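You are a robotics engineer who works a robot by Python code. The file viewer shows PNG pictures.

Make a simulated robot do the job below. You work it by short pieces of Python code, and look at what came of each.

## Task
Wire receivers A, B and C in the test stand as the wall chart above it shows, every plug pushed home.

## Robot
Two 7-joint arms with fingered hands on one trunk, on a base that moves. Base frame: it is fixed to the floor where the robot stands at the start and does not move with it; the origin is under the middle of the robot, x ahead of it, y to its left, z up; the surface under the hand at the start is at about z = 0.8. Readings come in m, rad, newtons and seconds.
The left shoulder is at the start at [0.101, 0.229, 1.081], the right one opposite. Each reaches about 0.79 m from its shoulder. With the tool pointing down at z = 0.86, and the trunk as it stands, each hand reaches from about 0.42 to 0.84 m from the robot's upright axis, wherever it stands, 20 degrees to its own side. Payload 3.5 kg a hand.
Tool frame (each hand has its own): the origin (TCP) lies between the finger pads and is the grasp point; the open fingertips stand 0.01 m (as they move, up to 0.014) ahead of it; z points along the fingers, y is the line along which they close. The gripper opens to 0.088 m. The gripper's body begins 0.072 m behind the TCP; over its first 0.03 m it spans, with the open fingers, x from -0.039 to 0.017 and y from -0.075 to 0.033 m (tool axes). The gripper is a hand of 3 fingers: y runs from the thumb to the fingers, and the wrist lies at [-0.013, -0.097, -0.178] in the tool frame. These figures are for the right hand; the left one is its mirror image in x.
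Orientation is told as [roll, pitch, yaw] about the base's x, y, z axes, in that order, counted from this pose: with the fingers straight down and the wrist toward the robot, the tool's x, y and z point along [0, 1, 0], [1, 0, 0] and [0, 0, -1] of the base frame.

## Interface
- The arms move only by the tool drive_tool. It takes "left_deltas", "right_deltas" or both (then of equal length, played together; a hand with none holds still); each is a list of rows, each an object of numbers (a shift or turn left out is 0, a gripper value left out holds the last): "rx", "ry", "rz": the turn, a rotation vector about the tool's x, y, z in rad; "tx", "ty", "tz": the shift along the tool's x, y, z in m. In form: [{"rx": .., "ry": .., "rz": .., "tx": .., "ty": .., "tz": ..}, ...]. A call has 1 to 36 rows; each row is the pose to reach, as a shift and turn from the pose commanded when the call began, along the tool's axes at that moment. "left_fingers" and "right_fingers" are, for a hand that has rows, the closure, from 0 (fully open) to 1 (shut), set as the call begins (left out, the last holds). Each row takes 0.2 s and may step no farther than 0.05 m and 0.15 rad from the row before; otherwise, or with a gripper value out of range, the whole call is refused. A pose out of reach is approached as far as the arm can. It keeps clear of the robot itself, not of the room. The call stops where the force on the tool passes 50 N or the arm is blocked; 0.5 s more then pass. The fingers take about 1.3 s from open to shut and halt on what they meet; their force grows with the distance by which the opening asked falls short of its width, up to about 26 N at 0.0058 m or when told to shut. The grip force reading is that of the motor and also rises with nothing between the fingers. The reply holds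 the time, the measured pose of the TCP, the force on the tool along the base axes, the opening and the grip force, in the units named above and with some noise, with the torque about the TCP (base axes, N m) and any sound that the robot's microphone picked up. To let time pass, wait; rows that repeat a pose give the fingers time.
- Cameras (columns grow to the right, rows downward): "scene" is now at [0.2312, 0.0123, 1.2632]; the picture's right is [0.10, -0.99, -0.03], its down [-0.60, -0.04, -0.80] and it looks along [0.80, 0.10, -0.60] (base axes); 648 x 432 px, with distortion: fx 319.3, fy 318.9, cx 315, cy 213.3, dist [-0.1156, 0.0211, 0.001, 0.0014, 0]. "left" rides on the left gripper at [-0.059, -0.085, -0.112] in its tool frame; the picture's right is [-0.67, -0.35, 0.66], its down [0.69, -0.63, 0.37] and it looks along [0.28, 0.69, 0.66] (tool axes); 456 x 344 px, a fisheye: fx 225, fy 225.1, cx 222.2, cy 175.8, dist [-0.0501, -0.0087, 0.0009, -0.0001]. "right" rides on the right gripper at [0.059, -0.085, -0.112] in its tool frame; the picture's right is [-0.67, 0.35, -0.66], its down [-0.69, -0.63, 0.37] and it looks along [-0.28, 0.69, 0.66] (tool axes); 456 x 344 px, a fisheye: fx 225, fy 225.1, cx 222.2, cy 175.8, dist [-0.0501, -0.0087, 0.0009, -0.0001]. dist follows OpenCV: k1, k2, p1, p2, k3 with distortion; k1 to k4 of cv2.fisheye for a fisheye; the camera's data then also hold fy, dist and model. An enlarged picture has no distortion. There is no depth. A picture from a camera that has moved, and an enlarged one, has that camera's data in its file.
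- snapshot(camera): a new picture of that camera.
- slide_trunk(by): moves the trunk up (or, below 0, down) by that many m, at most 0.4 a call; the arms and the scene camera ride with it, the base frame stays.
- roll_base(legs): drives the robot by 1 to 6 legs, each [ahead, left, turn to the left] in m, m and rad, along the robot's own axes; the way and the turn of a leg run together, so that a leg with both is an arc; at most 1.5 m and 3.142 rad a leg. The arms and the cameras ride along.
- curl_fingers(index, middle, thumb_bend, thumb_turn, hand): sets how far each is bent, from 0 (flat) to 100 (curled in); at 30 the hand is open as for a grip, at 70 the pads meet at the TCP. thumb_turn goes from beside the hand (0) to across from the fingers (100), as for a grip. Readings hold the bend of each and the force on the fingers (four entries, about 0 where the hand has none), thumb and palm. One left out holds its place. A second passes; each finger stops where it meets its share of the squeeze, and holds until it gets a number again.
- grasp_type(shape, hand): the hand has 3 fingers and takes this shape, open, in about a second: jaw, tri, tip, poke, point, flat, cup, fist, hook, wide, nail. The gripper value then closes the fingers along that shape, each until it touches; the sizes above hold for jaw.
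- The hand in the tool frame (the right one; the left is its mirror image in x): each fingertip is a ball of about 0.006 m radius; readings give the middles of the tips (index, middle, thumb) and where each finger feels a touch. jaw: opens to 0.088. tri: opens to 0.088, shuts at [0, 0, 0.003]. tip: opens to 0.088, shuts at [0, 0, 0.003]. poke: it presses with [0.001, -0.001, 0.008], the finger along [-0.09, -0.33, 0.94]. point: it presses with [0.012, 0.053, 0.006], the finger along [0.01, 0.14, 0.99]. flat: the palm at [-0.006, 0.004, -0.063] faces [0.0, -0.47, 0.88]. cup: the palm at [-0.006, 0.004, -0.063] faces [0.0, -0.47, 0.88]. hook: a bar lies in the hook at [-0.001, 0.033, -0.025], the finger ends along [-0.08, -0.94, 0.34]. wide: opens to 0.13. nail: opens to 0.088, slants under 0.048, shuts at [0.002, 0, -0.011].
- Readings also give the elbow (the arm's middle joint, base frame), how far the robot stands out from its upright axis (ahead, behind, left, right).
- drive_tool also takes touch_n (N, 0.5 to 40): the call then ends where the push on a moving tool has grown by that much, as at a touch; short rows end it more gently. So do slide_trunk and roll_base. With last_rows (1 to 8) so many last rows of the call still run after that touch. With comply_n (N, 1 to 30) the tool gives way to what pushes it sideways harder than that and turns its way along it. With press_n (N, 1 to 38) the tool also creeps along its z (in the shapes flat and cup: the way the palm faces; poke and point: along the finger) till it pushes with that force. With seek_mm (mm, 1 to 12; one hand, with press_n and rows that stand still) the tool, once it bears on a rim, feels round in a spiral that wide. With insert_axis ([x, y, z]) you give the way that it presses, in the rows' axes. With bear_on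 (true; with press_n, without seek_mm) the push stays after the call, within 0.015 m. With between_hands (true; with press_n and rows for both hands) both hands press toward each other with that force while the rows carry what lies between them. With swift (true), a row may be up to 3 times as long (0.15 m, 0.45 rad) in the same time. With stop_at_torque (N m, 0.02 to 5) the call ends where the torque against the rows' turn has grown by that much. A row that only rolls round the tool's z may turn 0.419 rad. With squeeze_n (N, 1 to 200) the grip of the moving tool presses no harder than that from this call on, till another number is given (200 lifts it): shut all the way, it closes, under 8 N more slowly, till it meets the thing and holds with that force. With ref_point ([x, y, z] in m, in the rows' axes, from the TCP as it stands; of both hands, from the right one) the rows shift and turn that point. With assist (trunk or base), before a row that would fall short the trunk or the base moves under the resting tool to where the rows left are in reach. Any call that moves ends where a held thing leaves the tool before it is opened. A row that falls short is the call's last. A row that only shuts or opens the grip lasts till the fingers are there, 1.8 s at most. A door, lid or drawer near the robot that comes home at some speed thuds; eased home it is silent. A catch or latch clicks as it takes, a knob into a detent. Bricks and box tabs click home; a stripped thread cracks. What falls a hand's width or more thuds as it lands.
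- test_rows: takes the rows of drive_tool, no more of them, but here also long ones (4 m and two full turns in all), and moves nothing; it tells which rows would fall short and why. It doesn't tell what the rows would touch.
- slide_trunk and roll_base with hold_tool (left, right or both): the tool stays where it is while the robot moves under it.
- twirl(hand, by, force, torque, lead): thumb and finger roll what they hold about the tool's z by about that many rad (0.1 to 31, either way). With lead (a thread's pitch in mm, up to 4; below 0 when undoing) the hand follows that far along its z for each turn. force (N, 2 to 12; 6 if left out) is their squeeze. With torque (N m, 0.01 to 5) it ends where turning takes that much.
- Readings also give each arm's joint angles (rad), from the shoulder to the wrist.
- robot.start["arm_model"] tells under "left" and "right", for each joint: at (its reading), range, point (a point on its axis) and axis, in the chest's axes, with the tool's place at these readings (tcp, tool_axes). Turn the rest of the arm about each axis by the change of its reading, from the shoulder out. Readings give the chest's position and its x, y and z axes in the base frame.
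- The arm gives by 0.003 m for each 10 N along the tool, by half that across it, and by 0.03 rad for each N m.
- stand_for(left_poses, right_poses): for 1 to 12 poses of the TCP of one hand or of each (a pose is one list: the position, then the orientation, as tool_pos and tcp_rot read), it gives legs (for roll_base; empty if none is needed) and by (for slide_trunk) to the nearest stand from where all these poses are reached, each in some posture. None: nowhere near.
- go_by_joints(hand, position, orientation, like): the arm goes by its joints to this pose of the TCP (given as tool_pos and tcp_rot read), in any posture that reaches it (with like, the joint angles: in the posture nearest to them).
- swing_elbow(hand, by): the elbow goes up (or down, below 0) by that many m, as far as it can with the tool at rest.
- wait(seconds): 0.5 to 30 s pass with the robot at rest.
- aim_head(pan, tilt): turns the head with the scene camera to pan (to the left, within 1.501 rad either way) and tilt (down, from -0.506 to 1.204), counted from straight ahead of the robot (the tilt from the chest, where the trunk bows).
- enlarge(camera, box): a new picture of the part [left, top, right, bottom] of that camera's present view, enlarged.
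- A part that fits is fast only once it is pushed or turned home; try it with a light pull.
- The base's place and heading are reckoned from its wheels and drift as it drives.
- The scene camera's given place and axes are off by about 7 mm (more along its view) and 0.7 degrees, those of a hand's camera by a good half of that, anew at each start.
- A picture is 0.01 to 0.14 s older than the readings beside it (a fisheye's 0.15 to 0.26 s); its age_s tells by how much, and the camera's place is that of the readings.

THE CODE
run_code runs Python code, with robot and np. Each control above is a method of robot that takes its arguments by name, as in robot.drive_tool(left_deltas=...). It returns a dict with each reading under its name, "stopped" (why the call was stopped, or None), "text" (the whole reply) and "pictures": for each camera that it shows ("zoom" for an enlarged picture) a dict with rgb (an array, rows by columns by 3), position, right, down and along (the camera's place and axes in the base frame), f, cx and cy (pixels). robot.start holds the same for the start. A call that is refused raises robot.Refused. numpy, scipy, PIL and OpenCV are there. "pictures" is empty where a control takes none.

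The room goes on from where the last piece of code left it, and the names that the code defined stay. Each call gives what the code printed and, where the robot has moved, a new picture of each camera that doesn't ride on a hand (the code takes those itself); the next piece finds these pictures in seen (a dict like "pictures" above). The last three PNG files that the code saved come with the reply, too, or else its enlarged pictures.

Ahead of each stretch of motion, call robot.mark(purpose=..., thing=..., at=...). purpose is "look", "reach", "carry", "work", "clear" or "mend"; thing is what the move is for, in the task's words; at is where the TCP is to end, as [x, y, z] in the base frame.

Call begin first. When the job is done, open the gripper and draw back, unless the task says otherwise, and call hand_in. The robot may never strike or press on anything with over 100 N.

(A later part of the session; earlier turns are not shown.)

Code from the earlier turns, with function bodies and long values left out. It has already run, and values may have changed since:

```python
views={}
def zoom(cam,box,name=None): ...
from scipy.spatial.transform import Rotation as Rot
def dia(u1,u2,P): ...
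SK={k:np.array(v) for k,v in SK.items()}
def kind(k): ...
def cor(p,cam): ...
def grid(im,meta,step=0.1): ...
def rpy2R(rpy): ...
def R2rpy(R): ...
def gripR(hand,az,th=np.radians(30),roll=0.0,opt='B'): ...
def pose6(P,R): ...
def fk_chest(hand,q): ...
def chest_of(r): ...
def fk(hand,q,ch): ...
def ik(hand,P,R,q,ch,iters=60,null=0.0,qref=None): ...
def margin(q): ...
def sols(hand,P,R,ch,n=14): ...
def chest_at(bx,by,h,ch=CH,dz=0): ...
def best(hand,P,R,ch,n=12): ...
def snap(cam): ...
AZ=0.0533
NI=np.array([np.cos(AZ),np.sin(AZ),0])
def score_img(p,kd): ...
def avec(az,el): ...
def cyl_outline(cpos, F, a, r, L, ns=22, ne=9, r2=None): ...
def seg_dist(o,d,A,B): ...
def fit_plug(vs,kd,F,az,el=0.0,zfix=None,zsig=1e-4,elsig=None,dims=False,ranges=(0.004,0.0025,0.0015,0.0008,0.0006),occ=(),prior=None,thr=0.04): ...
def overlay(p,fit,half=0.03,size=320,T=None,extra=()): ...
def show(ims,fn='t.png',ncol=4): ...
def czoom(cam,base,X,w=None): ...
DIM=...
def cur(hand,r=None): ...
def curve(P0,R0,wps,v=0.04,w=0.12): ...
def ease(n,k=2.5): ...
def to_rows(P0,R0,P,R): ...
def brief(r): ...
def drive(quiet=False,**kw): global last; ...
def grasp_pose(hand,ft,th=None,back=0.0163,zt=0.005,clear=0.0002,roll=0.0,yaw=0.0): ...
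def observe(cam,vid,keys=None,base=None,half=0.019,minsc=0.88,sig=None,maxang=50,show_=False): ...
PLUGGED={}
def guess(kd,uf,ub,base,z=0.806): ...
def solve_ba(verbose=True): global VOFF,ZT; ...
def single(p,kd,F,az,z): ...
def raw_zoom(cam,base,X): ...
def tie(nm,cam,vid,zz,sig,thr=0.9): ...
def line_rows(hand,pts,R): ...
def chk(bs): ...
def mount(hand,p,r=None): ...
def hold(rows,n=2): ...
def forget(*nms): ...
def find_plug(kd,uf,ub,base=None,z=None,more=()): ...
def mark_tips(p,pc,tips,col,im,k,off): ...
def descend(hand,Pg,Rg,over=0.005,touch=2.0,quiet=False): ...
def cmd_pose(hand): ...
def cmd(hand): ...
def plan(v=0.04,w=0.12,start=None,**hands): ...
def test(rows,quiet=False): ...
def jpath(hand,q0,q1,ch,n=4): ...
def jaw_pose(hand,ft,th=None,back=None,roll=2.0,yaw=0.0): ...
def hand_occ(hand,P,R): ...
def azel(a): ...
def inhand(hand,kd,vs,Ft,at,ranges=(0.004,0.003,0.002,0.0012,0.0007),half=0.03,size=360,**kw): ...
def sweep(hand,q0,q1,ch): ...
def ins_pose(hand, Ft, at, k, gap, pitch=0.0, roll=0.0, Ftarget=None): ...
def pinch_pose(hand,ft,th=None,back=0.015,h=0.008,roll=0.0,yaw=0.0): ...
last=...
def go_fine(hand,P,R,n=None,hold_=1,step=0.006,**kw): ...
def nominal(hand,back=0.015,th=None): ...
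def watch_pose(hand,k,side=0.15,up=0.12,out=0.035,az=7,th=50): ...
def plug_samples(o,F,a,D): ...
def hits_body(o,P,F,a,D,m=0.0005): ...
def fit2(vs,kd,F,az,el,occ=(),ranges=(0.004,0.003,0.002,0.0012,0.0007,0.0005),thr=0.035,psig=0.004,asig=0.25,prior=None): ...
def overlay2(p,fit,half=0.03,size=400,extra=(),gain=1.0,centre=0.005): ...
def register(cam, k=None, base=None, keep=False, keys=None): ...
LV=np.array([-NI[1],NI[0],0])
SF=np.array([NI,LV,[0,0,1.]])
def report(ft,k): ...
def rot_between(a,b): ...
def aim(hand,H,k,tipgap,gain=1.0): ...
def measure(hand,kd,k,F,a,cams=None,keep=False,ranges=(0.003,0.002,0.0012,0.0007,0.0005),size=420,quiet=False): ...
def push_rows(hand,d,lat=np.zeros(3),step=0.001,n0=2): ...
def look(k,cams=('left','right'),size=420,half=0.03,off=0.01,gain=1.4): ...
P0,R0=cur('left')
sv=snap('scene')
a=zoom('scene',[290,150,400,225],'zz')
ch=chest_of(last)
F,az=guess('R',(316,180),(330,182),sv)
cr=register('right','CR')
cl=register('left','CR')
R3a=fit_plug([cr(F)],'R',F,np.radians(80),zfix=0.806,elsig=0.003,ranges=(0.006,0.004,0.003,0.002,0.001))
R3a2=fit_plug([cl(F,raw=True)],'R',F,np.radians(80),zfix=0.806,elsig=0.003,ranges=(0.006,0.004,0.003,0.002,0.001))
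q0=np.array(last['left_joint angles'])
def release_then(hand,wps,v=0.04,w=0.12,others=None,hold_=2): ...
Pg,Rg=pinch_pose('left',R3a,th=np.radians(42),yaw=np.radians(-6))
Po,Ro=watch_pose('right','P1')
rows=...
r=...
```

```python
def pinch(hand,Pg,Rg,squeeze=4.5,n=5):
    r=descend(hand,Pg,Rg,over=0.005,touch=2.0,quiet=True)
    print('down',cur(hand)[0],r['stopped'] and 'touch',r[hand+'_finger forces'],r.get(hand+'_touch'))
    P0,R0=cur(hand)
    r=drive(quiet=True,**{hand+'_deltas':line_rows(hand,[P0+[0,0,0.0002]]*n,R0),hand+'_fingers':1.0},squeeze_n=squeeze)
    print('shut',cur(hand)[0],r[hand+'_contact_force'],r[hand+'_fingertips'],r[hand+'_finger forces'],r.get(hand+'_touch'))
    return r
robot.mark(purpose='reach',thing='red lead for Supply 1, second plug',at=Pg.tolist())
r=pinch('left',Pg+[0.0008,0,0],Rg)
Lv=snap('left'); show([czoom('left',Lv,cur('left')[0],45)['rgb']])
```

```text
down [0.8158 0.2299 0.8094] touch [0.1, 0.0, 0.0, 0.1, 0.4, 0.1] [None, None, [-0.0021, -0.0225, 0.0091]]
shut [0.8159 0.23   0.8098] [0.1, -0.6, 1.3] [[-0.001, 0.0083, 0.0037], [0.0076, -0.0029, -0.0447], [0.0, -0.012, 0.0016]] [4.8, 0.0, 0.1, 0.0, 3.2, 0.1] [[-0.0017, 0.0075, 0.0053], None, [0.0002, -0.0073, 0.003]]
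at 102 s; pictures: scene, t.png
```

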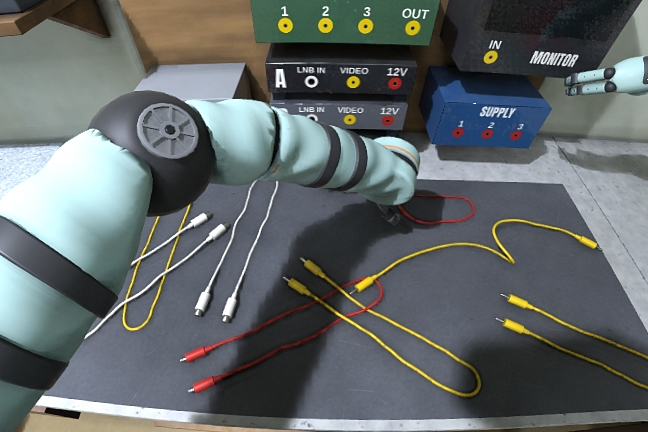

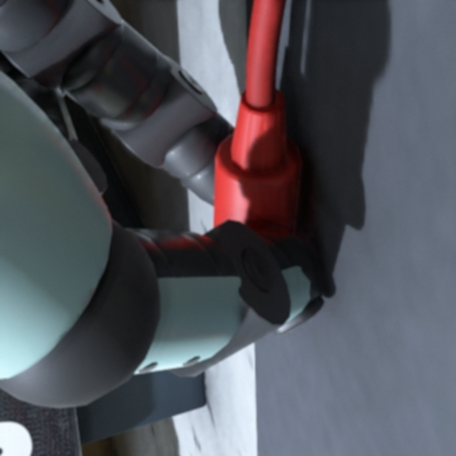

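```python
P0,R0=cur('left'); Ft=R0.T@(R3a['F']+[0.0008,0,0]-P0); print(Ft)
Ft,at=nominal('left',th=np.radians(42)); Ft[1]=-0.001
Pi,Ri=ins_pose('left',Ft,at,'P1',0.028,roll=-np.radians(15)); print(Pi)
rows=hold(plan(v=0.032,w=0.11,left=[(P0+[-0.003,0,0.025],R0),(np.array([0.775,0.19,0.895]),gripR('left',np.radians(55),np.radians(42))),(np.array([0.765,0.07,0.925]),gripR('left',np.radians(20),np.radians(42),-np.radians(8))),(Pi+[-0.018,0.003,0.004],Ri),(Pi,Ri)]),2)
if test(rows):
    robot.mark(purpose='carry',thing='red lead for Supply 1',at=Pi.tolist())
    r=drive(**rows); print(r['left_fingertips'],r['left_finger forces'])
    P1,R1=cur('left')
    H=measure('left','R','P1',P1+R1@Ft,R1@at,keep=True,ranges=(0.005,0.004,0.003,0.002,0.0012,0.0007,0.0005)); show(H['ims'])
```

```text
[ 0.0089 -0.0014  0.0132]
[ 0.8191 -0.0078  0.9028]
{'left_deltas': 19} every row is in reach
t=106.7 stopped=None
 L P[0.8187, -0.0082, 0.9035] rot[0.73, -0.258, -1.517] F[0.2, -1.1, -0.4] w=0.0060 g=3.1 q[2.09, 0.15, -1.87, 1.0, 0.89, -0.2, 0.61] el[0.55, 0.34, 1.11]
 R P[0.8393, -0.157, 1.0173] rot[-0.87, -0.001, 1.746] F[0.1, 0.3, -0.1] w=0.0259 g=0.1 q[1.36, 1.5, -0.88, 1.25, -1.06, 1.23, 0.74] el[0.44, -0.29, 1.09]
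 left_mean force: [0.01, 0.35, -0.02] | left_touch: [[-0.0014, 0.0057, 0.0041], -, [-0.0008, -0.0072, 0.0034]] | right_mean force: [0.0, 0.01, -0.11] | left joints allow a turn about the tool's z of: [0.0, -1.396]
[[-0.0011, 0.0074, 0.0038], [0.0067, -0.0027, -0.0461], [-0.0002, -0.0118, 0.0029]] [2.8, 0.0, 0.0, 0.1, 3.0, 0.1]
left[P3] d=[0.4 0.3 0.5] res=0.1 right[P1 P2 P3 BR AR BV] d=[ 0.5 -3.1 -0.9] res=0.5
shoulder [-29.25  -2.1    1.54] tip [-19.86  -1.77   2.92] yaw,pitch [2.  8.3] [32, 48] 0.81 sd [0.06 0.1  0.06] [0.3 0.1]
at 107 s; pictures: scene, t.png
```

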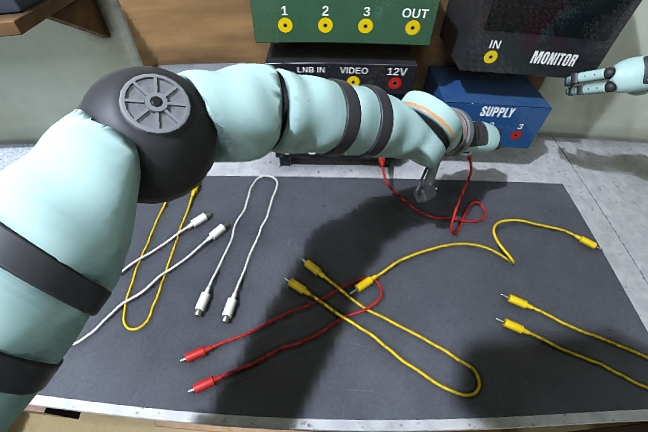

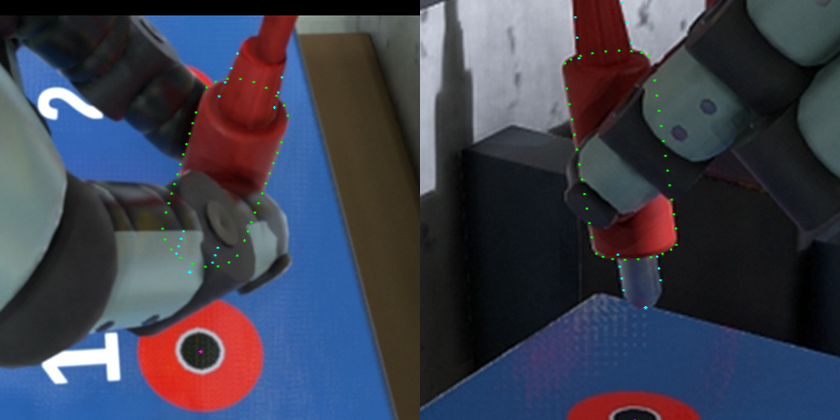

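```python
def fine_rows(hand,P,R,n=None,hold_=1,step=0.006):
    P0,R0=cur(hand); n=n or max(2,int(np.ceil(max(np.linalg.norm(P-P0)/step,Rot.from_matrix(R@R0.T).magnitude()/0.05)))+1)
    f=ease(n,1.5)[0]; dv=Rot.from_matrix(R@R0.T).as_rotvec()
    rows=to_rows(P0,R0,[P0+(P-P0)*x for x in f],[Rot.from_rotvec(dv*x).as_matrix()@R0 for x in f])
    return {hand+'_deltas':rows+[rows[-1]]*hold_}
P,R,Hp=aim('left',H,'P1',0.003)
rows=fine_rows('left',P,R,hold_=2)
if test(rows):
    robot.mark(purpose='carry',thing='red lead for Supply 1',at=P.tolist())
    r=drive(**rows); print(cur('left')[0]-P)
    H=measure('left','R','P1',Hp['F'],Hp['a'],ranges=(0.004,0.003,0.002,0.0012,0.0007,0.0005)); show(H['ims'])
```

```text
{'left_deltas': 6} every row is in reach
t=109.3 stopped=None
 L P[0.8358, -0.0048, 0.9051] rot[0.578, -0.255, -1.514] F[0.4, -0.1, 0.1] w=0.0060 g=3.0 q[1.91, 0.11, -1.46, 0.74, 1.91, -0.46, -0.63] el[0.55, 0.34, 1.07]
 R P[0.8393, -0.1569, 1.0173] rot[-0.87, -0.001, 1.746] F[0.2, -0.4, 0.1] w=0.0259 g=0.1 q[1.36, 1.5, -0.88, 1.25, -1.06, 1.23, 0.74] el[0.44, -0.29, 1.1]
 left_mean force: [-0.06, 0.2, 0.18] | left_touch: [[-0.0006, 0.0046, 0.004], -, [-0.001, -0.0069, 0.0035]] | right_mean force: [-0.05, -0.08, -0.08] | left joints allow a turn about the tool's z of: [0.175, 0.0]
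[ 0.     -0.0002  0.0008]
left[P3] d=[ 0.2  0.3 -0.5] res=0.1 right[P2 P3 AR] d=[ 0.3 -3.1 -0.4] res=0.3
shoulder [-13.37   0.85   0.5 ] tip [-3.88  0.72  0.89] yaw,pitch [-0.8  2.4] [28, 49] 0.74 sd [0.06 0.1  0.05] [0.3 0.1]
at 109 s; pictures: scene, t.png
```

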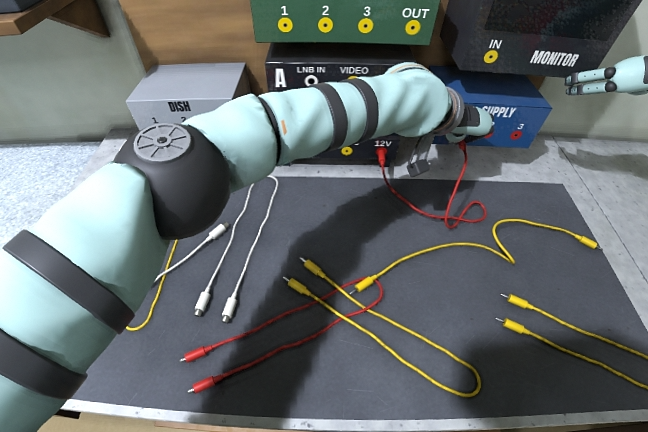

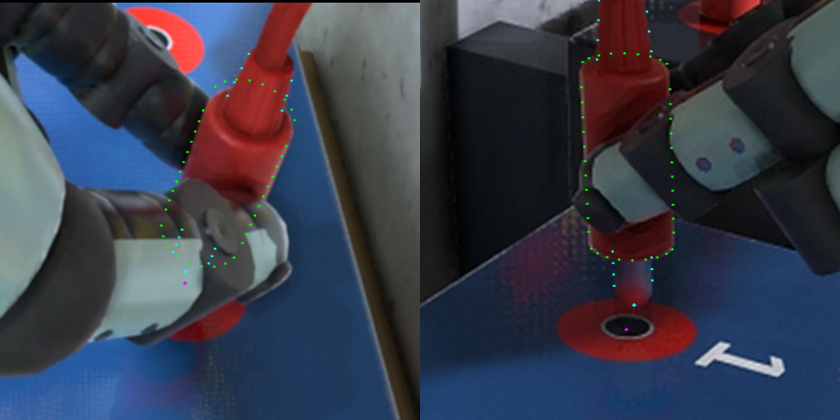

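```python
def start_in(hand,H,k,depth=0.0028,gain=0.9):
    tip=SF@(H['F']+H['a']*DIM[H['kd']]['Lp']-SK[k]); P0,R0=cur(hand)
    lat=-(LV*tip[1]+np.array([0,0,tip[2]]))*gain; d=depth-tip[0]
    # sideways first, while still before the face
    pre=max(0,-tip[0]-0.002); pts=[P0+lat*0.7+NI*pre*0.5,P0+lat+NI*pre]
    n=int(np.ceil((d-pre)/0.0012)); pts+=[P0+lat+NI*(pre+(d-pre)*(i+1)/n) for i in range(n)]
    robot.mark(purpose='work',thing='plug into '+NAME[k],at=pts[-1].tolist())
    r=drive(quiet=True,**{hand+'_deltas':line_rows(hand,pts+[pts[-1]],R0)},touch_n=3.0)
    print('start_in moved',np.round(SF@(cur(hand)[0]-P0)*1e3,1),'wanted',np.round(SF@(pts[-1]-P0)*1e3,1),r['stopped'] and 'TOUCH','F',np.round(SF@r[hand+'_contact_force'],1),r[hand+'_finger forces'],r.get('heard'))
    return r
NAME={'CR':'C 12V','CV':'C VIDEO','CL':'C LNB IN','BR':'B 12V','BV':'B VIDEO','BL':'B LNB IN','AR':'A 12V','AV':'A VIDEO','AL':'A LNB IN','P1':'Supply 1','P2':'Supply 2','P3':'Supply 3','D1':'Dish 1','D2':'Dish 2','D3':'Dish 3','S1':'Selector 1','S2':'Selector 2','S3':'Selector 3','SO':'Selector OUT','MI':'Monitor IN'}
r=start_in('left',H,'P1')
show(look('P1'))
```

```text
start_in moved [ 5.4 -0.4 -1.7] wanted [ 6.7 -0.6 -0.8] None F [-2.4  0.4  0.4] [3.2, 0.0, 0.1, 0.0, 3.0, 0.0] None
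at 111 s; pictures: scene, t.png
```

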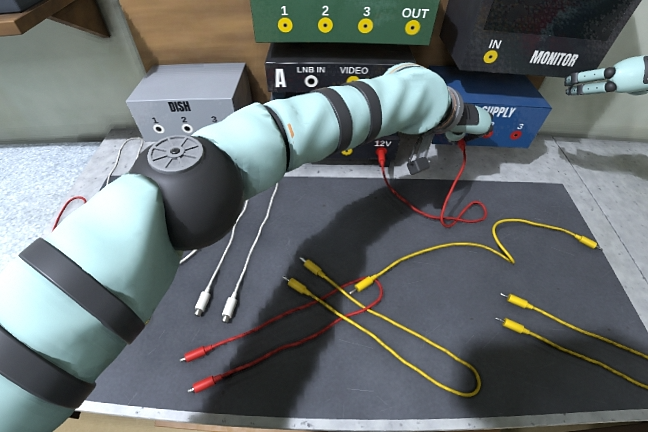

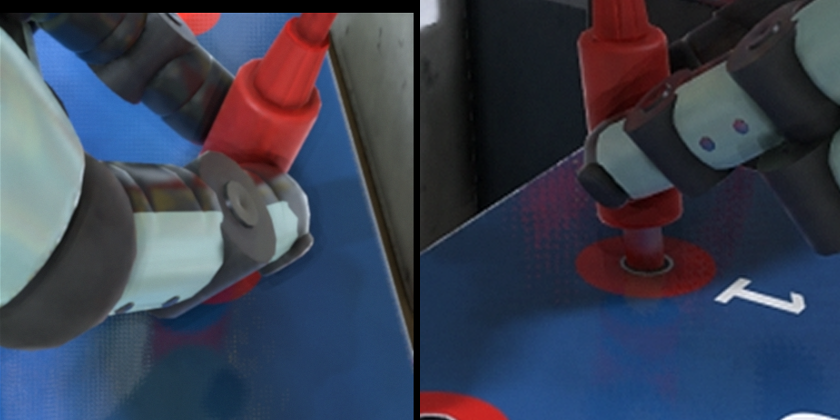

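```python
def measure_in(hand,kd,k,depth,cams=None,size=420):
    # plug whose pin is in the hole: the tip is on the socket's axis
    cams=cams or ['left','right']; cs=[register(c,k) for c in cams]; Lp=DIM[kd]['Lp']; F=SK[k]+NI*(depth-Lp)
    vs=[c(F,45 if n==hand else None) for c,n in zip(cs,cams)]; P,R=cur(hand)
    def prior(x):
        a=avec(x[3],x[4]); s=((SK[k]-x[:3])@NI)/(a@NI); return (SF@(x[:3]+a*s-SK[k]))[1:]/0.0004
    H=fit2(vs,kd,F,AZ,0,occ=hand_occ(hand,P,R)[:2],prior=prior,psig=0.002); report(H,k)
    H['ims']=[overlay2(v,H,size=size,extra=[SK[k]],gain=1.4) for v in vs]; return H
H=measure_in('left','R','P1',0.0018); show(H['ims'])
```

```text
shoulder [-8.18  0.1  -0.8 ] tip [ 1.26 -0.09  0.22] yaw,pitch [-1.2  6.2] [34, 50] 0.88 sd [0.05 0.09 0.05] [0.2 0.1]
at 111 s; pictures: t.png
```

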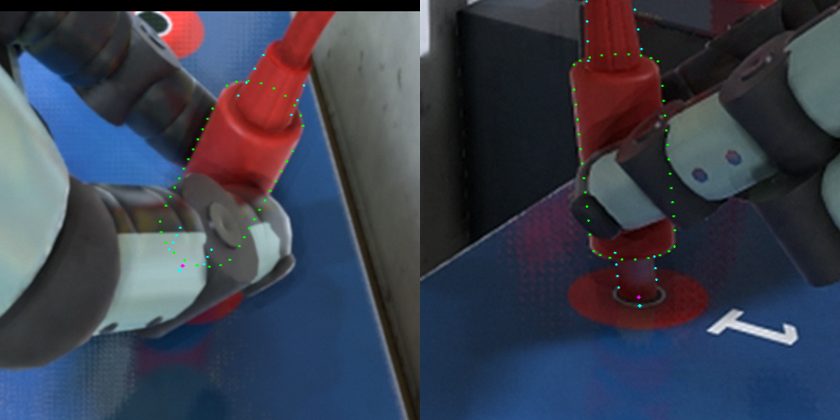

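```python
def level_in(hand,H,k,adv=0.003):
    P0,R0=cur(hand); C=P0+R0@[0,0,0.0034]; s=(H['F']-C)@H['a']; Cp=H['F']-H['a']*s
    o=SF@(Cp-SK[k]); lat=-(LV*o[1]+np.array([0,0,o[2]]))
    pts=[P0+lat*0.6+NI*adv*0.2,P0+lat+NI*adv*0.5,P0+lat+NI*adv]
    r=drive(quiet=True,**{hand+'_deltas':line_rows(hand,pts,R0)})
    print('pinch %.1f mm behind shoulder; level moved'%(s*1e3),np.round(SF@(cur(hand)[0]-P0)*1e3,1),'wanted',np.round(SF@(pts[-1]-P0)*1e3,1),'F',np.round(SF@r[hand+'_contact_force'],1),r[hand+'_finger forces'])
def press_home(hand,k,d=0.014,squeeze=18,limit=17,wait=3):
    P0,R0=cur(hand); z=dict(tx=0.0)
    robot.mark(purpose='work',thing='plug into '+NAME[k],at=(P0+NI*0.007).tolist())
    rows=push_rows(hand,d,step=0.0014)
    r=drive(quiet=True,**{hand+'_deltas':[z]*wait+rows+[rows[-1]],hand+'_fingers':1.0},squeeze_n=squeeze,touch_n=limit)
    print('press moved',np.round(SF@(cur(hand)[0]-P0)*1e3,1),'|',r['stopped'],'| F',np.round(SF@r[hand+'_contact_force'],1),r[hand+'_finger forces'],r[hand+'_fingertips'],'heard',[l for l in r['text'].split('\n') if l.startswith('heard')])
    return 'snap' in r['text']
level_in('left',H,'P1')
ok=press_home('left','P1')
show(look('P1'))
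```

```text
pinch 12.7 mm behind shoulder; level moved [ 3.8 -0.4  1.9] wanted [ 3.  -0.4  2.2] F [-3.9  0.1 -0.3] [4.0, 0.0, 0.0, 0.1, 4.3, 0.1]
press moved [12.2 -1.7  5.3] | None | F [-8.9  3.9  7.1] [7.1, 0.1, 0.0, 0.0, 11.6, 0.0] [[-0.0026, 0.002, 0.0013], [0.0071, -0.0028, -0.0448], [-0.0024, -0.0072, 0.0009]] heard []
at 115 s; pictures: scene, t.png
```

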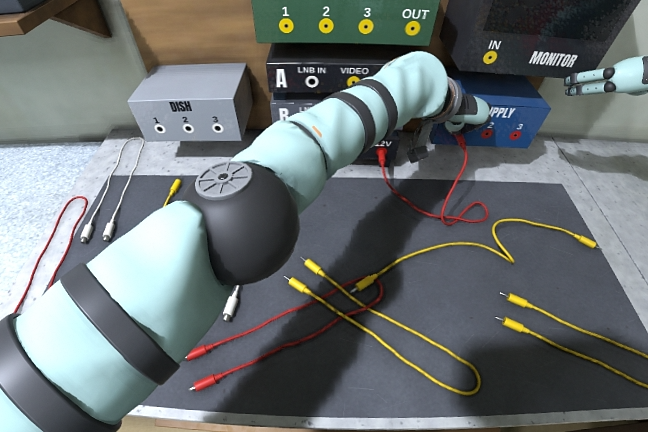

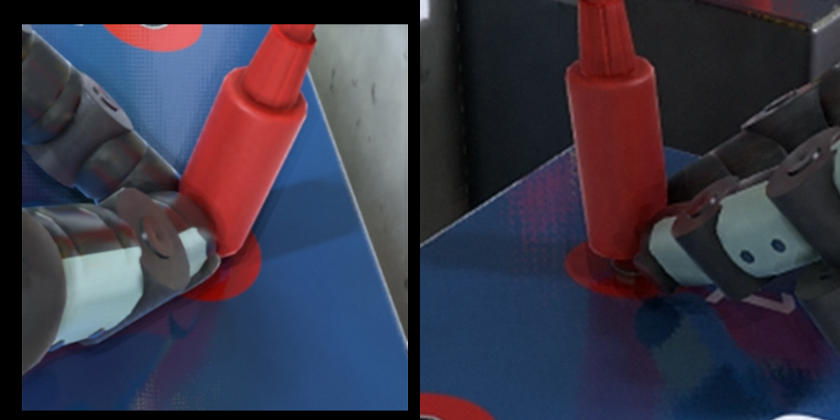

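```python
H=measure_in('left','R','P1',0.006); ims=H['ims']
Pc,Rc=cmd('left'); P0,R0=cur('left'); print(SF@(Pc-P0))
D=DIM['R']; C=H['F']-H['a']*(D['L']+0.0062)
C=SK['P1']+NI*((C-SK['P1'])@NI)+(C-SK['P1']-NI*((C-SK['P1'])@NI))*0.6
Pb=C-Rc@np.array([0,0,0.003]); print(SF@(Pb-P0))
pts=[P0,P0-NI*0.004+[0,0,0.001],P0-NI*0.012+[0,0,0.001],Pb-NI*0.001+[0,0,0.003],Pb,Pb,Pb]
robot.mark(purpose='mend',thing='red plug in Supply 1',at=Pb.tolist())
r=drive(left_deltas=to_rows(Pc,Rc,pts,[Rc]*len(pts)),left_fingers=0.76)
print(SF@(cur('left')[0]-Pb),r['left_fingertips'])
H=measure_in('left','R','P1',0.006); show(ims+H['ims'],ncol=2)
```

```text
shoulder [-3.89  0.23 -0.62] tip [5.56 0.81 0.16] yaw,pitch [3.5 4.7] [50, 61] 0.98 sd [0.06 0.06 0.04] [0.2 0.1]
[ 0.0027  0.0016 -0.0051]
[-0.0301  0.0003 -0.0101]
t=117.0 stopped=None
 L P[0.8271, -0.0075, 0.9014] rot[0.585, -0.264, -1.515] F[0.1, -0.3, 0.2] w=0.0231 g=0.1 q[1.96, 0.14, -1.61, 0.82, 1.93, -0.35, -0.55] el[0.55, 0.35, 1.08]
 R P[0.8385, -0.1577, 1.019] rot[-0.873, -0.001, 1.747] F[-0.5, -0.5, -1.1] w=0.0259 g=0.1 q[1.36, 1.51, -0.87, 1.26, -1.06, 1.23, 0.74] el[0.44, -0.29, 1.1]
 left_mean force: [0.05, -0.12, -0.24] | right_mean force: [-0.16, -0.04, 0.03] | left joints allow a turn about the tool's z of: [0.349, 0.0]
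[-0.0001 -0.0001  0.0009] [[-0.0005, 0.0159, 0.0032], [0.0065, -0.0024, -0.0402], [0.0002, -0.0168, 0.0025]]
shoulder [-3.86  0.18 -0.75] tip [ 5.62  0.48 -0.25] yaw,pitch [1.8 3. ] [15, 46] 0.89 sd [0.1  0.14 0.08] [0.4 0.2]
at 117 s; pictures: scene, t.png
```

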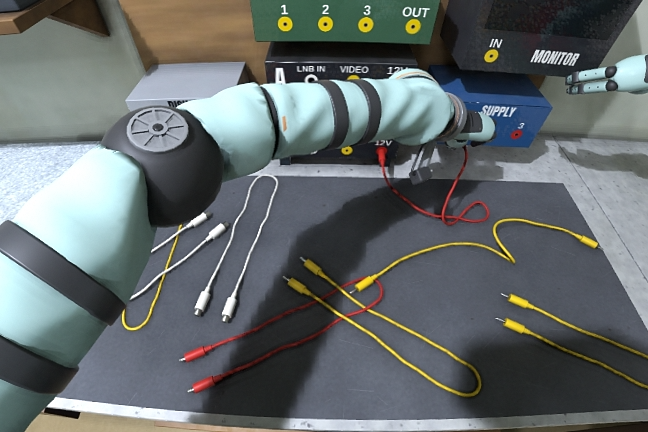

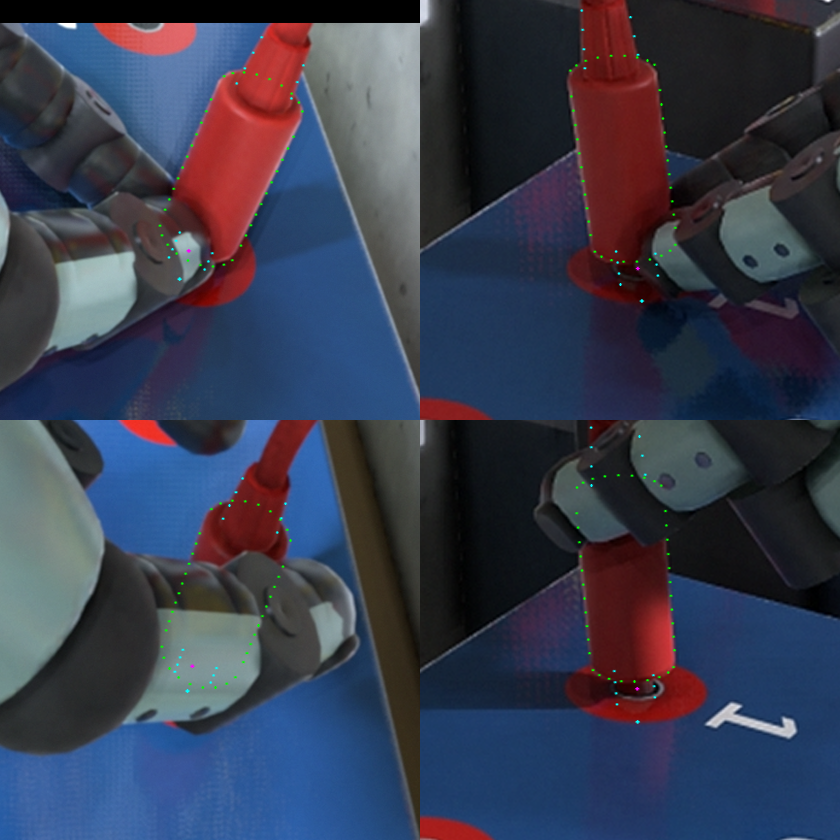

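```python
z=dict(tx=0.0)
robot.mark(purpose='work',thing='red plug into Supply 1',at=(Pb+NI*0.006).tolist())
r=drive(left_deltas=[z]*4,left_fingers=1.0,squeeze_n=8); print(r['left_fingertips'],r['left_finger forces'])
ims=look('P1',off=0.025)
ok=press_home('left','P1',d=0.014,squeeze=12,limit=20,wait=0); print(last.get('left_touch'))
show(ims+look('P1',off=0.025),ncol=2)
```

```text
t=119.1 stopped=None
 L P[0.8274, -0.0072, 0.9014] rot[0.585, -0.264, -1.515] F[0.4, 1.0, 0.6] w=0.0051 g=8.2 q[1.96, 0.14, -1.61, 0.82, 1.93, -0.35, -0.55] el[0.55, 0.34, 1.08]
 R P[0.8387, -0.1576, 1.0187] rot[-0.873, -0.001, 1.747] F[-0.4, 0.4, -0.5] w=0.0259 g=0.0 q[1.36, 1.51, -0.87, 1.25, -1.06, 1.23, 0.74] el[0.44, -0.29, 1.09]
 left_mean force: [-0.09, 0.51, 0.21] | left_touch: [[-0.0018, 0.0031, 0.004], -, [-0.0002, -0.0027, 0.0027]] | right_mean force: [-0.16, -0.05, -0.14] | left joints allow a turn about the tool's z of: [0.349, 0.0]
[[-0.0024, 0.0073, 0.0033], [0.0068, -0.0038, -0.0463], [-0.0004, -0.0074, 0.0013]] [5.9, 0.0, 0.1, 0.1, 7.0, 0.1]
press moved [ 7.8 -0.6  1.6] | None | F [-16.1   3.8   1. ] [11.2, 0.1, 0.0, 0.0, 17.9, 0.0] [[-0.0064, 0.0068, 0.003], [0.007, -0.0014, -0.0485], [-0.0072, -0.007, 0.0019]] heard []
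[[-0.0062, 0.0042, 0.0035], None, [-0.0054, -0.0038, 0.0038]]
at 122 s; pictures: scene, t.png
```

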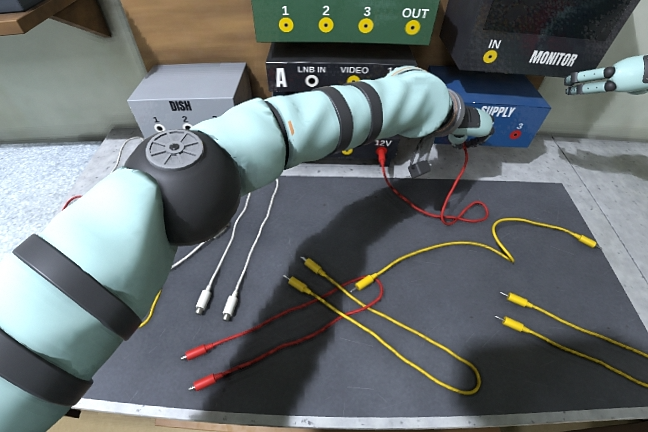

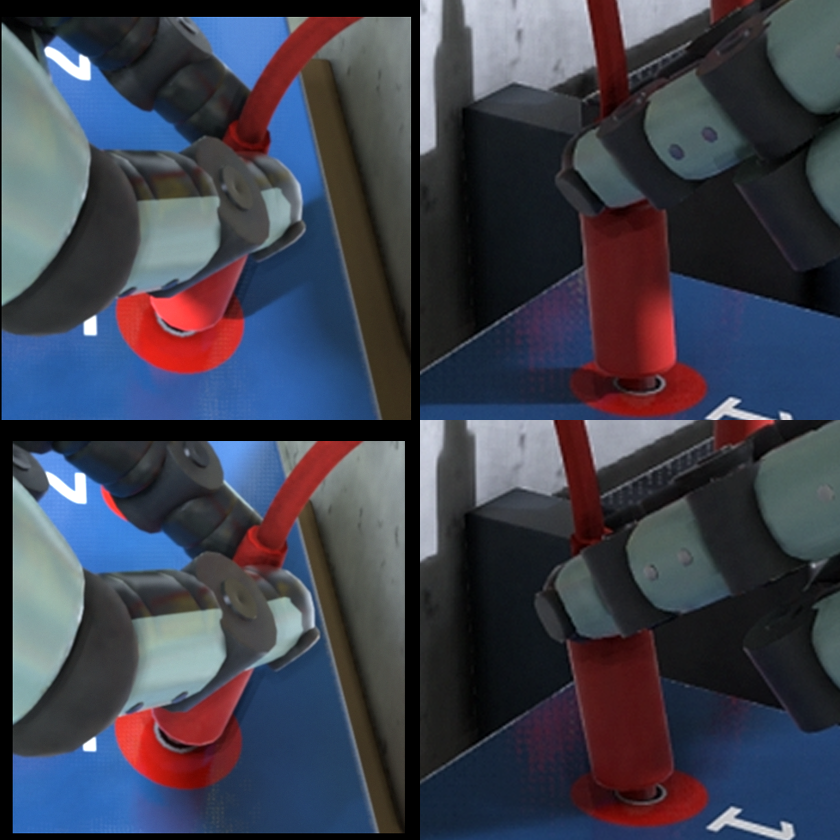

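```python
H=measure_in('left','R','P1',0.0056); show(H['ims'])
print(SF@(cmd('left')[0]-cur('left')[0]))
```

```text
shoulder [-4.06 -0.05 -0.9 ] tip [5.35 0.85 0.1 ] yaw,pitch [5.5 6.1] [14, 53] 0.9 sd [0.08 0.06 0.04] [0.3 0.2]
[ 0.0055  0.001  -0.0017]
at 122 s; pictures: scene, t.png
```

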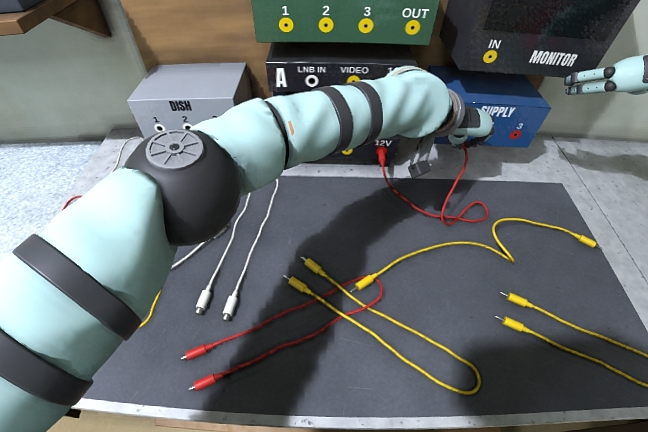

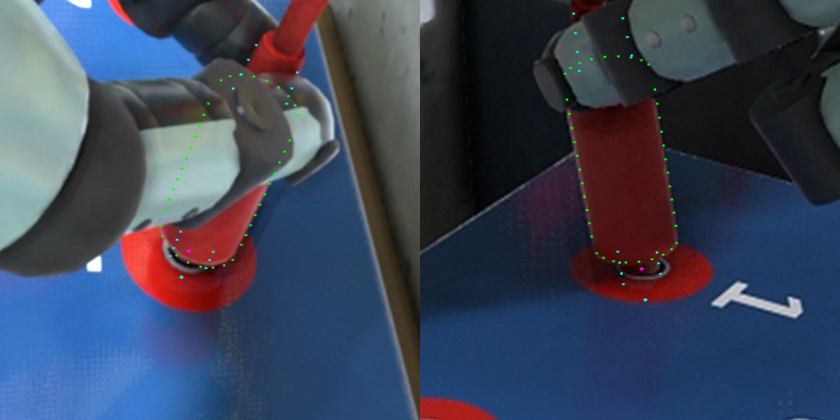

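```python
def nudge(hand,d,n=4,hold_=1,**kw):
    P0,R0=cur(hand); v=SF.T@np.array(d); pts=[P0+v*(i+1)/n for i in range(n)]
    r=drive(quiet=True,**{hand+'_deltas':line_rows(hand,pts+[pts[-1]]*hold_,R0)},**kw)
    print('moved',np.round(SF@(cur(hand)[0]-P0)*1e3,1),'|',r['stopped'],'| F',np.round(SF@r[hand+'_contact_force'],1),r[hand+'_finger forces'],r[hand+'_fingertips'],[l for l in r['text'].split('\n') if l.startswith('heard')])
    return 'snap' in r['text']
robot.mark(purpose='mend',thing='red plug into Supply 1',at=(cur('left')[0]+NI*0.004).tolist())
ok=nudge('left',[0.001,0.0035,0.0038])
H=measure_in('left','R','P1',0.0095 if ok else 0.0056); show(H['ims'])
```

```text
moved [2.1 4.  1.9] | None | F [-9.7  1.  -0.2] [11.4, 0.0, 0.0, 0.0, 13.5, 0.0] [[-0.0074, 0.0066, 0.0041], [0.007, -0.0014, -0.0485], [-0.005, -0.0064, 0.0019]] ['heard: snap']
shoulder [ 2.39 -0.61  0.14] tip [11.85 -1.12  0.84] yaw,pitch [-3.1  4.2] [7, 48] 0.87 sd [0.1  0.11 0.07] [1.  0.6]
at 123 s; pictures: scene, t.png
```

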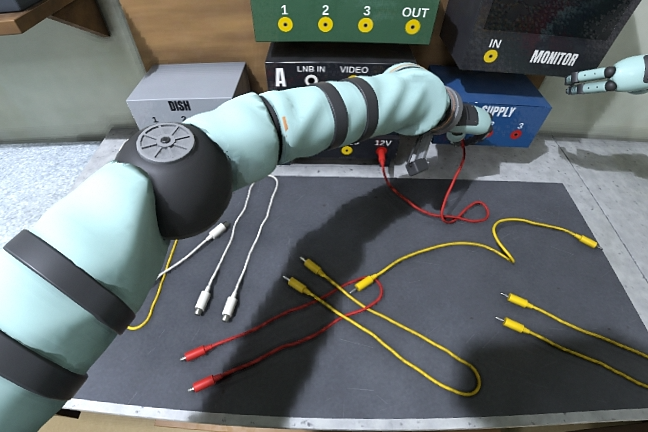

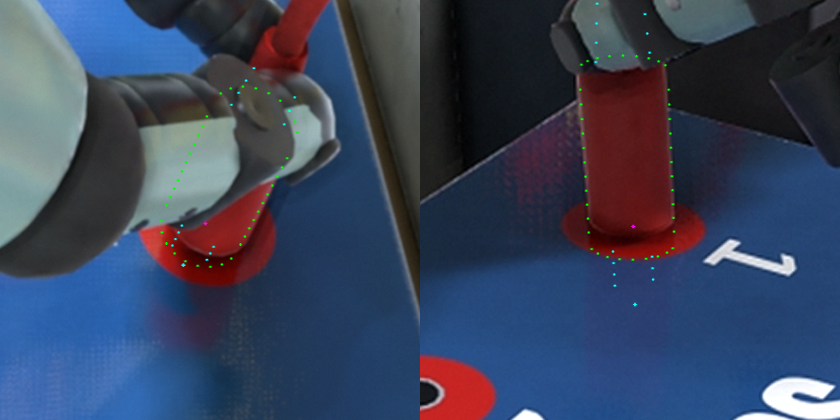

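```python
def pull_test(hand,k,dmax=0.016,want=3.0):
    P0,R0=cur(hand); f0=-(np.array(last[hand+'_contact_force'])@NI)
    robot.mark(purpose='work',thing='light pull on the plug in '+NAME[k],at=P0.tolist())
    rows=push_rows(hand,-dmax,step=0.0015)
    r=drive(quiet=True,**{hand+'_deltas':rows},touch_n=max(f0,0)+want-1.0)
    print('pull moved',np.round(SF@(cur(hand)[0]-P0)*1e3,1),'|',r['stopped'],'| F',np.round(SF@r[hand+'_contact_force'],1),r[hand+'_finger forces'],r[hand+'_fingertips'],[l for l in r['text'].split('\n') if l.startswith('heard')])
pull_test('left','P1')
show(look('P1',off=0.02))
```

```text
pull moved [-12.    0.2  -0.2] | None | F [-2.7 -0.5  1.5] [0.0, 0.1, 0.0, 0.1, 0.0, 0.0] [[-0.0027, 0.0017, 0.0012], [0.007, -0.0014, -0.0485], [0.0017, -0.0002, 0.0009]] []
at 126 s; pictures: scene, t.png
```

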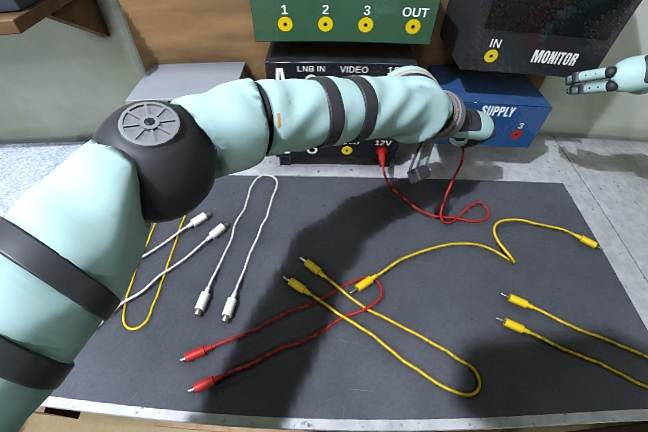

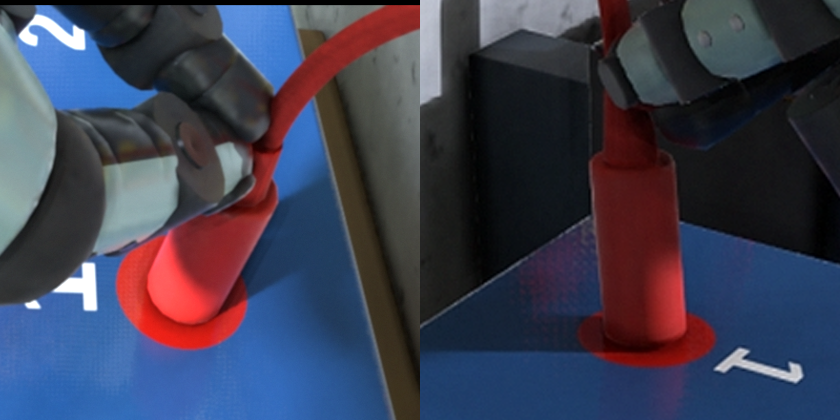

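```python
import inspect
PLUGGED['P1']='R3a'
NOFRONT=[False]
_ps=plug_samples
def plug_samples(o,F,a,D):
    P,T,tag,C=_ps(o,F,a,D)
    if NOFRONT[0]:
        keep=(tag!=1)&(tag!=3)&~((tag==0)&((F-P)@a<0.007)); return P[keep],T[keep],tag[keep],C[keep]
    return P,T,tag,C
def seated(k,cams,size=300,occ=(),cs=None):
    kd=kind(k); cs=cs or [register(c,k) for c in cams]; F=SK[k]-NI*0.001; vs=[c(F-NI*0.012) for c in cs]
    def prior(x): return np.r_[(SF@(x[:3]-SK[k]))[1:]/0.0002,(x[3]-AZ)/0.03,x[4]/0.03]
    NOFRONT[0]=True
    try: H=fit2(vs,kd,F,AZ,0,occ=occ,prior=prior,psig=0.003,ranges=(0.004,0.003,0.002,0.0012,0.0007))
    finally: NOFRONT[0]=False
    print(k,end=' '); report(H,k)
    return [overlay2(v,H,size=size,half=0.026,centre=0.014,gain=1.3) for v in vs]
ims=seated('P1',['right'],400,hand_occ('left',*cur('left'))[:2])+seated('CR',['right'],400); show(ims)
sv=snap('scene'); Y3a=find_plug('Y',(358,291),(371,281),sv,z=0.8075)
ch=chest_of(last)
for hand in ('left','right'):
    for th in (32,40,48):
        P,R=pinch_pose(hand,Y3a,th=np.radians(th)); ss=sols(hand,P,R,ch,16); ss.sort(key=lambda s:-margin(s[0]))
        print(hand,th,[(np.round(s[0],2).tolist(),np.round(s[1][3],2).tolist()) for s in ss[:2]])
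```

```text
P1 shoulder [-0.1   0.02 -0.04] tip [9.37 0.24 0.63] yaw,pitch [1.3 4.1] [45] 0.89 sd [0.26 0.18 0.11] [1.3 0.9]
CR shoulder [-0.35  0.16  0.25] tip [9.15 0.19 0.48] yaw,pitch [0.2 1.4] [36] 0.86 sd [0.19 0.19 0.13] [1.5 0.8]
Y F [0.5967 0.1664 0.8075] az 128.4 [54] 0.65
left 32 [([2.19, -0.09, -1.95, 1.14, 2.58, -2.17, 2.7], [0.51, 0.27, 1.11]), ([2.32, -0.15, -2.13, 1.13, -1.75, 1.96, -1.89], [0.49, 0.24, 1.13])]
left 40 [([2.08, -0.16, -1.88, 0.95, -2.42, 2.5, -2.34], [0.51, 0.26, 1.07]), ([2.09, -0.17, -1.9, 0.95, -2.38, 2.48, -2.32], [0.51, 0.26, 1.08])]
left 48 [([2.2, -0.39, -2.35, 0.69, -1.84, 2.35, -2.51], [0.47, 0.21, 1.07])]
right 32 [([1.68, 0.67, -1.5, 1.37, -1.62, 2.18, -0.55], [0.59, -0.09, 1.04]), ([1.6, 0.66, -1.38, 1.37, -1.77, 2.28, -0.57], [0.58, -0.09, 1.02])]
right 40 [([1.68, 0.68, -1.56, 1.31, -1.5, 2.16, -0.69], [0.58, -0.09, 1.04]), ([1.68, 0.67, -1.55, 1.31, -1.51, 2.17, -0.69], [0.58, -0.09, 1.04])]
right 48 [([1.77, 0.66, -1.78, 1.24, -1.24, 2.1, -0.89], [0.59, -0.08, 1.06]), ([1.66, 0.67, -1.58, 1.24, -1.44, 2.21, -0.85], [0.58, -0.09, 1.03])]
at 126 s; pictures: t.png
```

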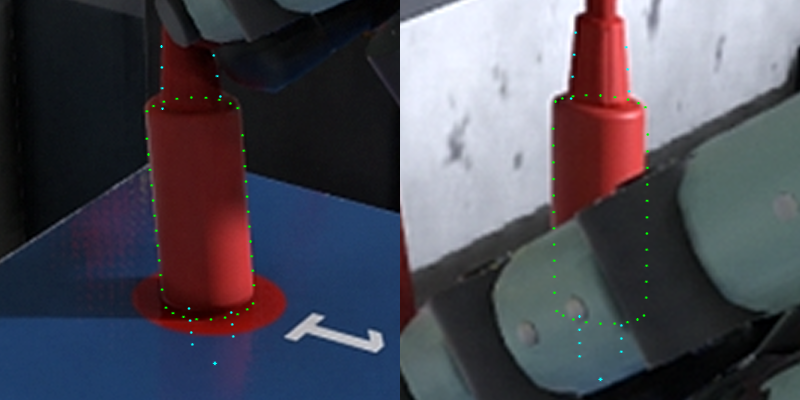

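```python
Pg,Rg=pinch_pose('right',Y3a,th=np.radians(38),back=0.016); print(Pg)
Pw,Rw=watch_pose('left','CV'); Pc,Rc=cmd('left')
rows=hold(plan(v=0.04,w=0.12,left=[(Pc+[-0.02,0,0.025],Rc),(np.array([0.765,0.12,0.975]),gripR('left',0.0,np.radians(45))),(Pw,Rw)],
   right=[(np.array([0.75,-0.15,1.02]),gripR('right',np.radians(35),np.radians(45))),(np.array([0.64,0.04,0.95]),gripR('right',np.radians(95),np.radians(38))),(Pg+[0.004,-0.005,0.06],Rg),(Pg+[0,0,0.022],Rg)]),2)
if test(rows):
    robot.mark(purpose='reach',thing='yellow lead for C VIDEO, first plug',at=Pg.tolist())
    last=robot.grasp_type(shape='tip',hand='right')
    r=drive(**rows,right_fingers=0.72,left_fingers=0.72)
    Rv=snap('right'); p=czoom('right',Rv,Y3a['F']-0.012*Y3a['a'],45); b=czoom('scene',snap('scene'),Y3a['F'])
    ft=fit2([p,Y3a['view']],'Y',Y3a['F'],Y3a['az'],-0.1); print(ft['F'],np.degrees([ft['az'],ft['el']]),ft['n'],ft['inl'])
    show([Rv['rgb'],overlay2(p,ft,half=0.04),overlay2(Y3a['view'],ft,half=0.04)])
```

```text
[0.6079 0.1523 0.81  ]
{'left_deltas': 23, 'right_deltas': 23} every row is in reach
t=132.1 stopped=None
 L P[0.8087, 0.339, 0.9689] rot[0.873, -0.004, -1.637] F[-0.3, -0.7, -0.1] w=0.0242 g=0.0 q[2.03, 1.19, -1.77, 1.74, 2.0, -0.29, -1.09] el[0.48, 0.63, 1.17]
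 R P[0.6068, 0.1513, 0.8329] rot[-0.665, -0.004, -2.475] F[-0.8, -0.7, 0.6] w=0.0239 g=0.1 q[1.61, 0.71, -1.38, 1.37, -1.68, 2.3, -0.65] el[0.58, -0.1, 1.03]
 left_mean force: [0.0, -0.19, 0.15] | right_mean force: [-0.23, -0.1, -0.03] | left joints allow a turn about the tool's z of: [4.538, -6.283] | right joints allow a turn about the tool's z of: [2.793, -3.142]
[0.5968 0.1662 0.8066] [127.7025  -2.4425] [61, 71] 0.6590909090909091
at 132 s; pictures: scene, t.png
```

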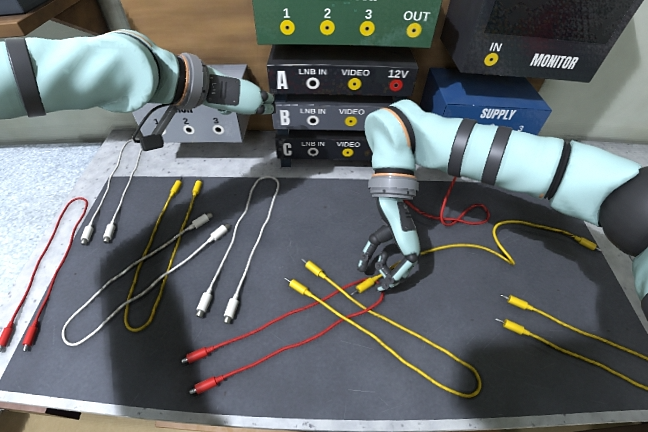

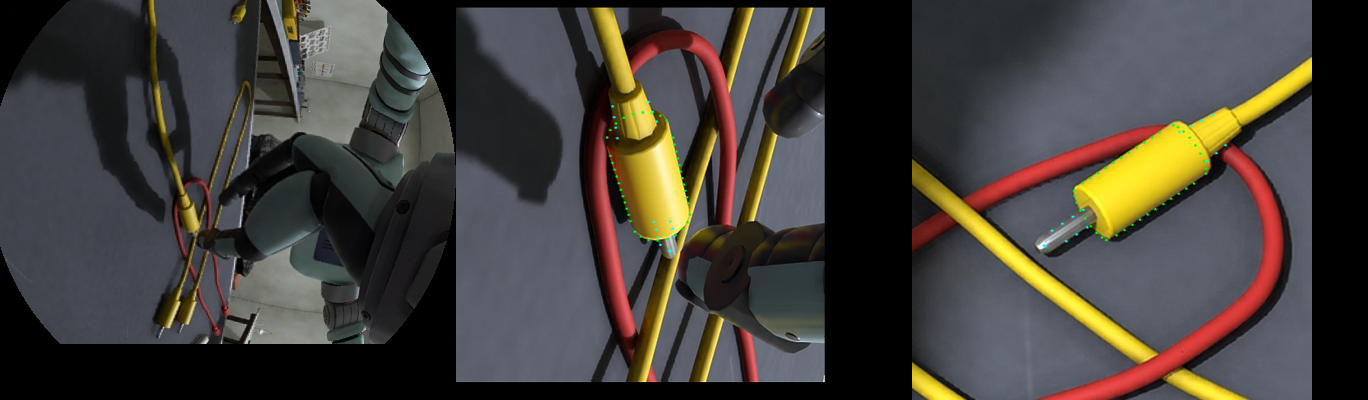

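```python
DIM['Y'].update(L=0.0243,Lp=0.0128)
Y3a=dict(ft); Y3a['az']=np.radians(127.5)
Pg,Rg=pinch_pose('right',Y3a,th=np.radians(38),back=0.016)
robot.mark(purpose='reach',thing='yellow lead for C VIDEO, first plug',at=Pg.tolist())
r=pinch('right',Pg,Rg,n=6)
Rv=snap('right'); show([czoom('right',Rv,cur('right')[0],45)['rgb'],czoom('scene',snap('scene'),Y3a['F'])['rgb']])
```

```text
down [0.6082 0.1526 0.8101] touch [0.0, 0.1, 0.1, 0.1, 0.0, 0.0] None
shut [0.6084 0.1521 0.8102] [-1.3, -0.4, 2.7] [[-0.0002, 0.0089, 0.0046], [-0.0071, -0.0028, -0.0455], [-0.0004, -0.0108, 0.0031]] [7.3, 0.0, 0.0, 0.0, 4.1, 0.0] [[0.0009, 0.0072, 0.0059], None, [-0.0007, -0.0064, 0.0044]]
at 136 s; pictures: scene, t.png
```

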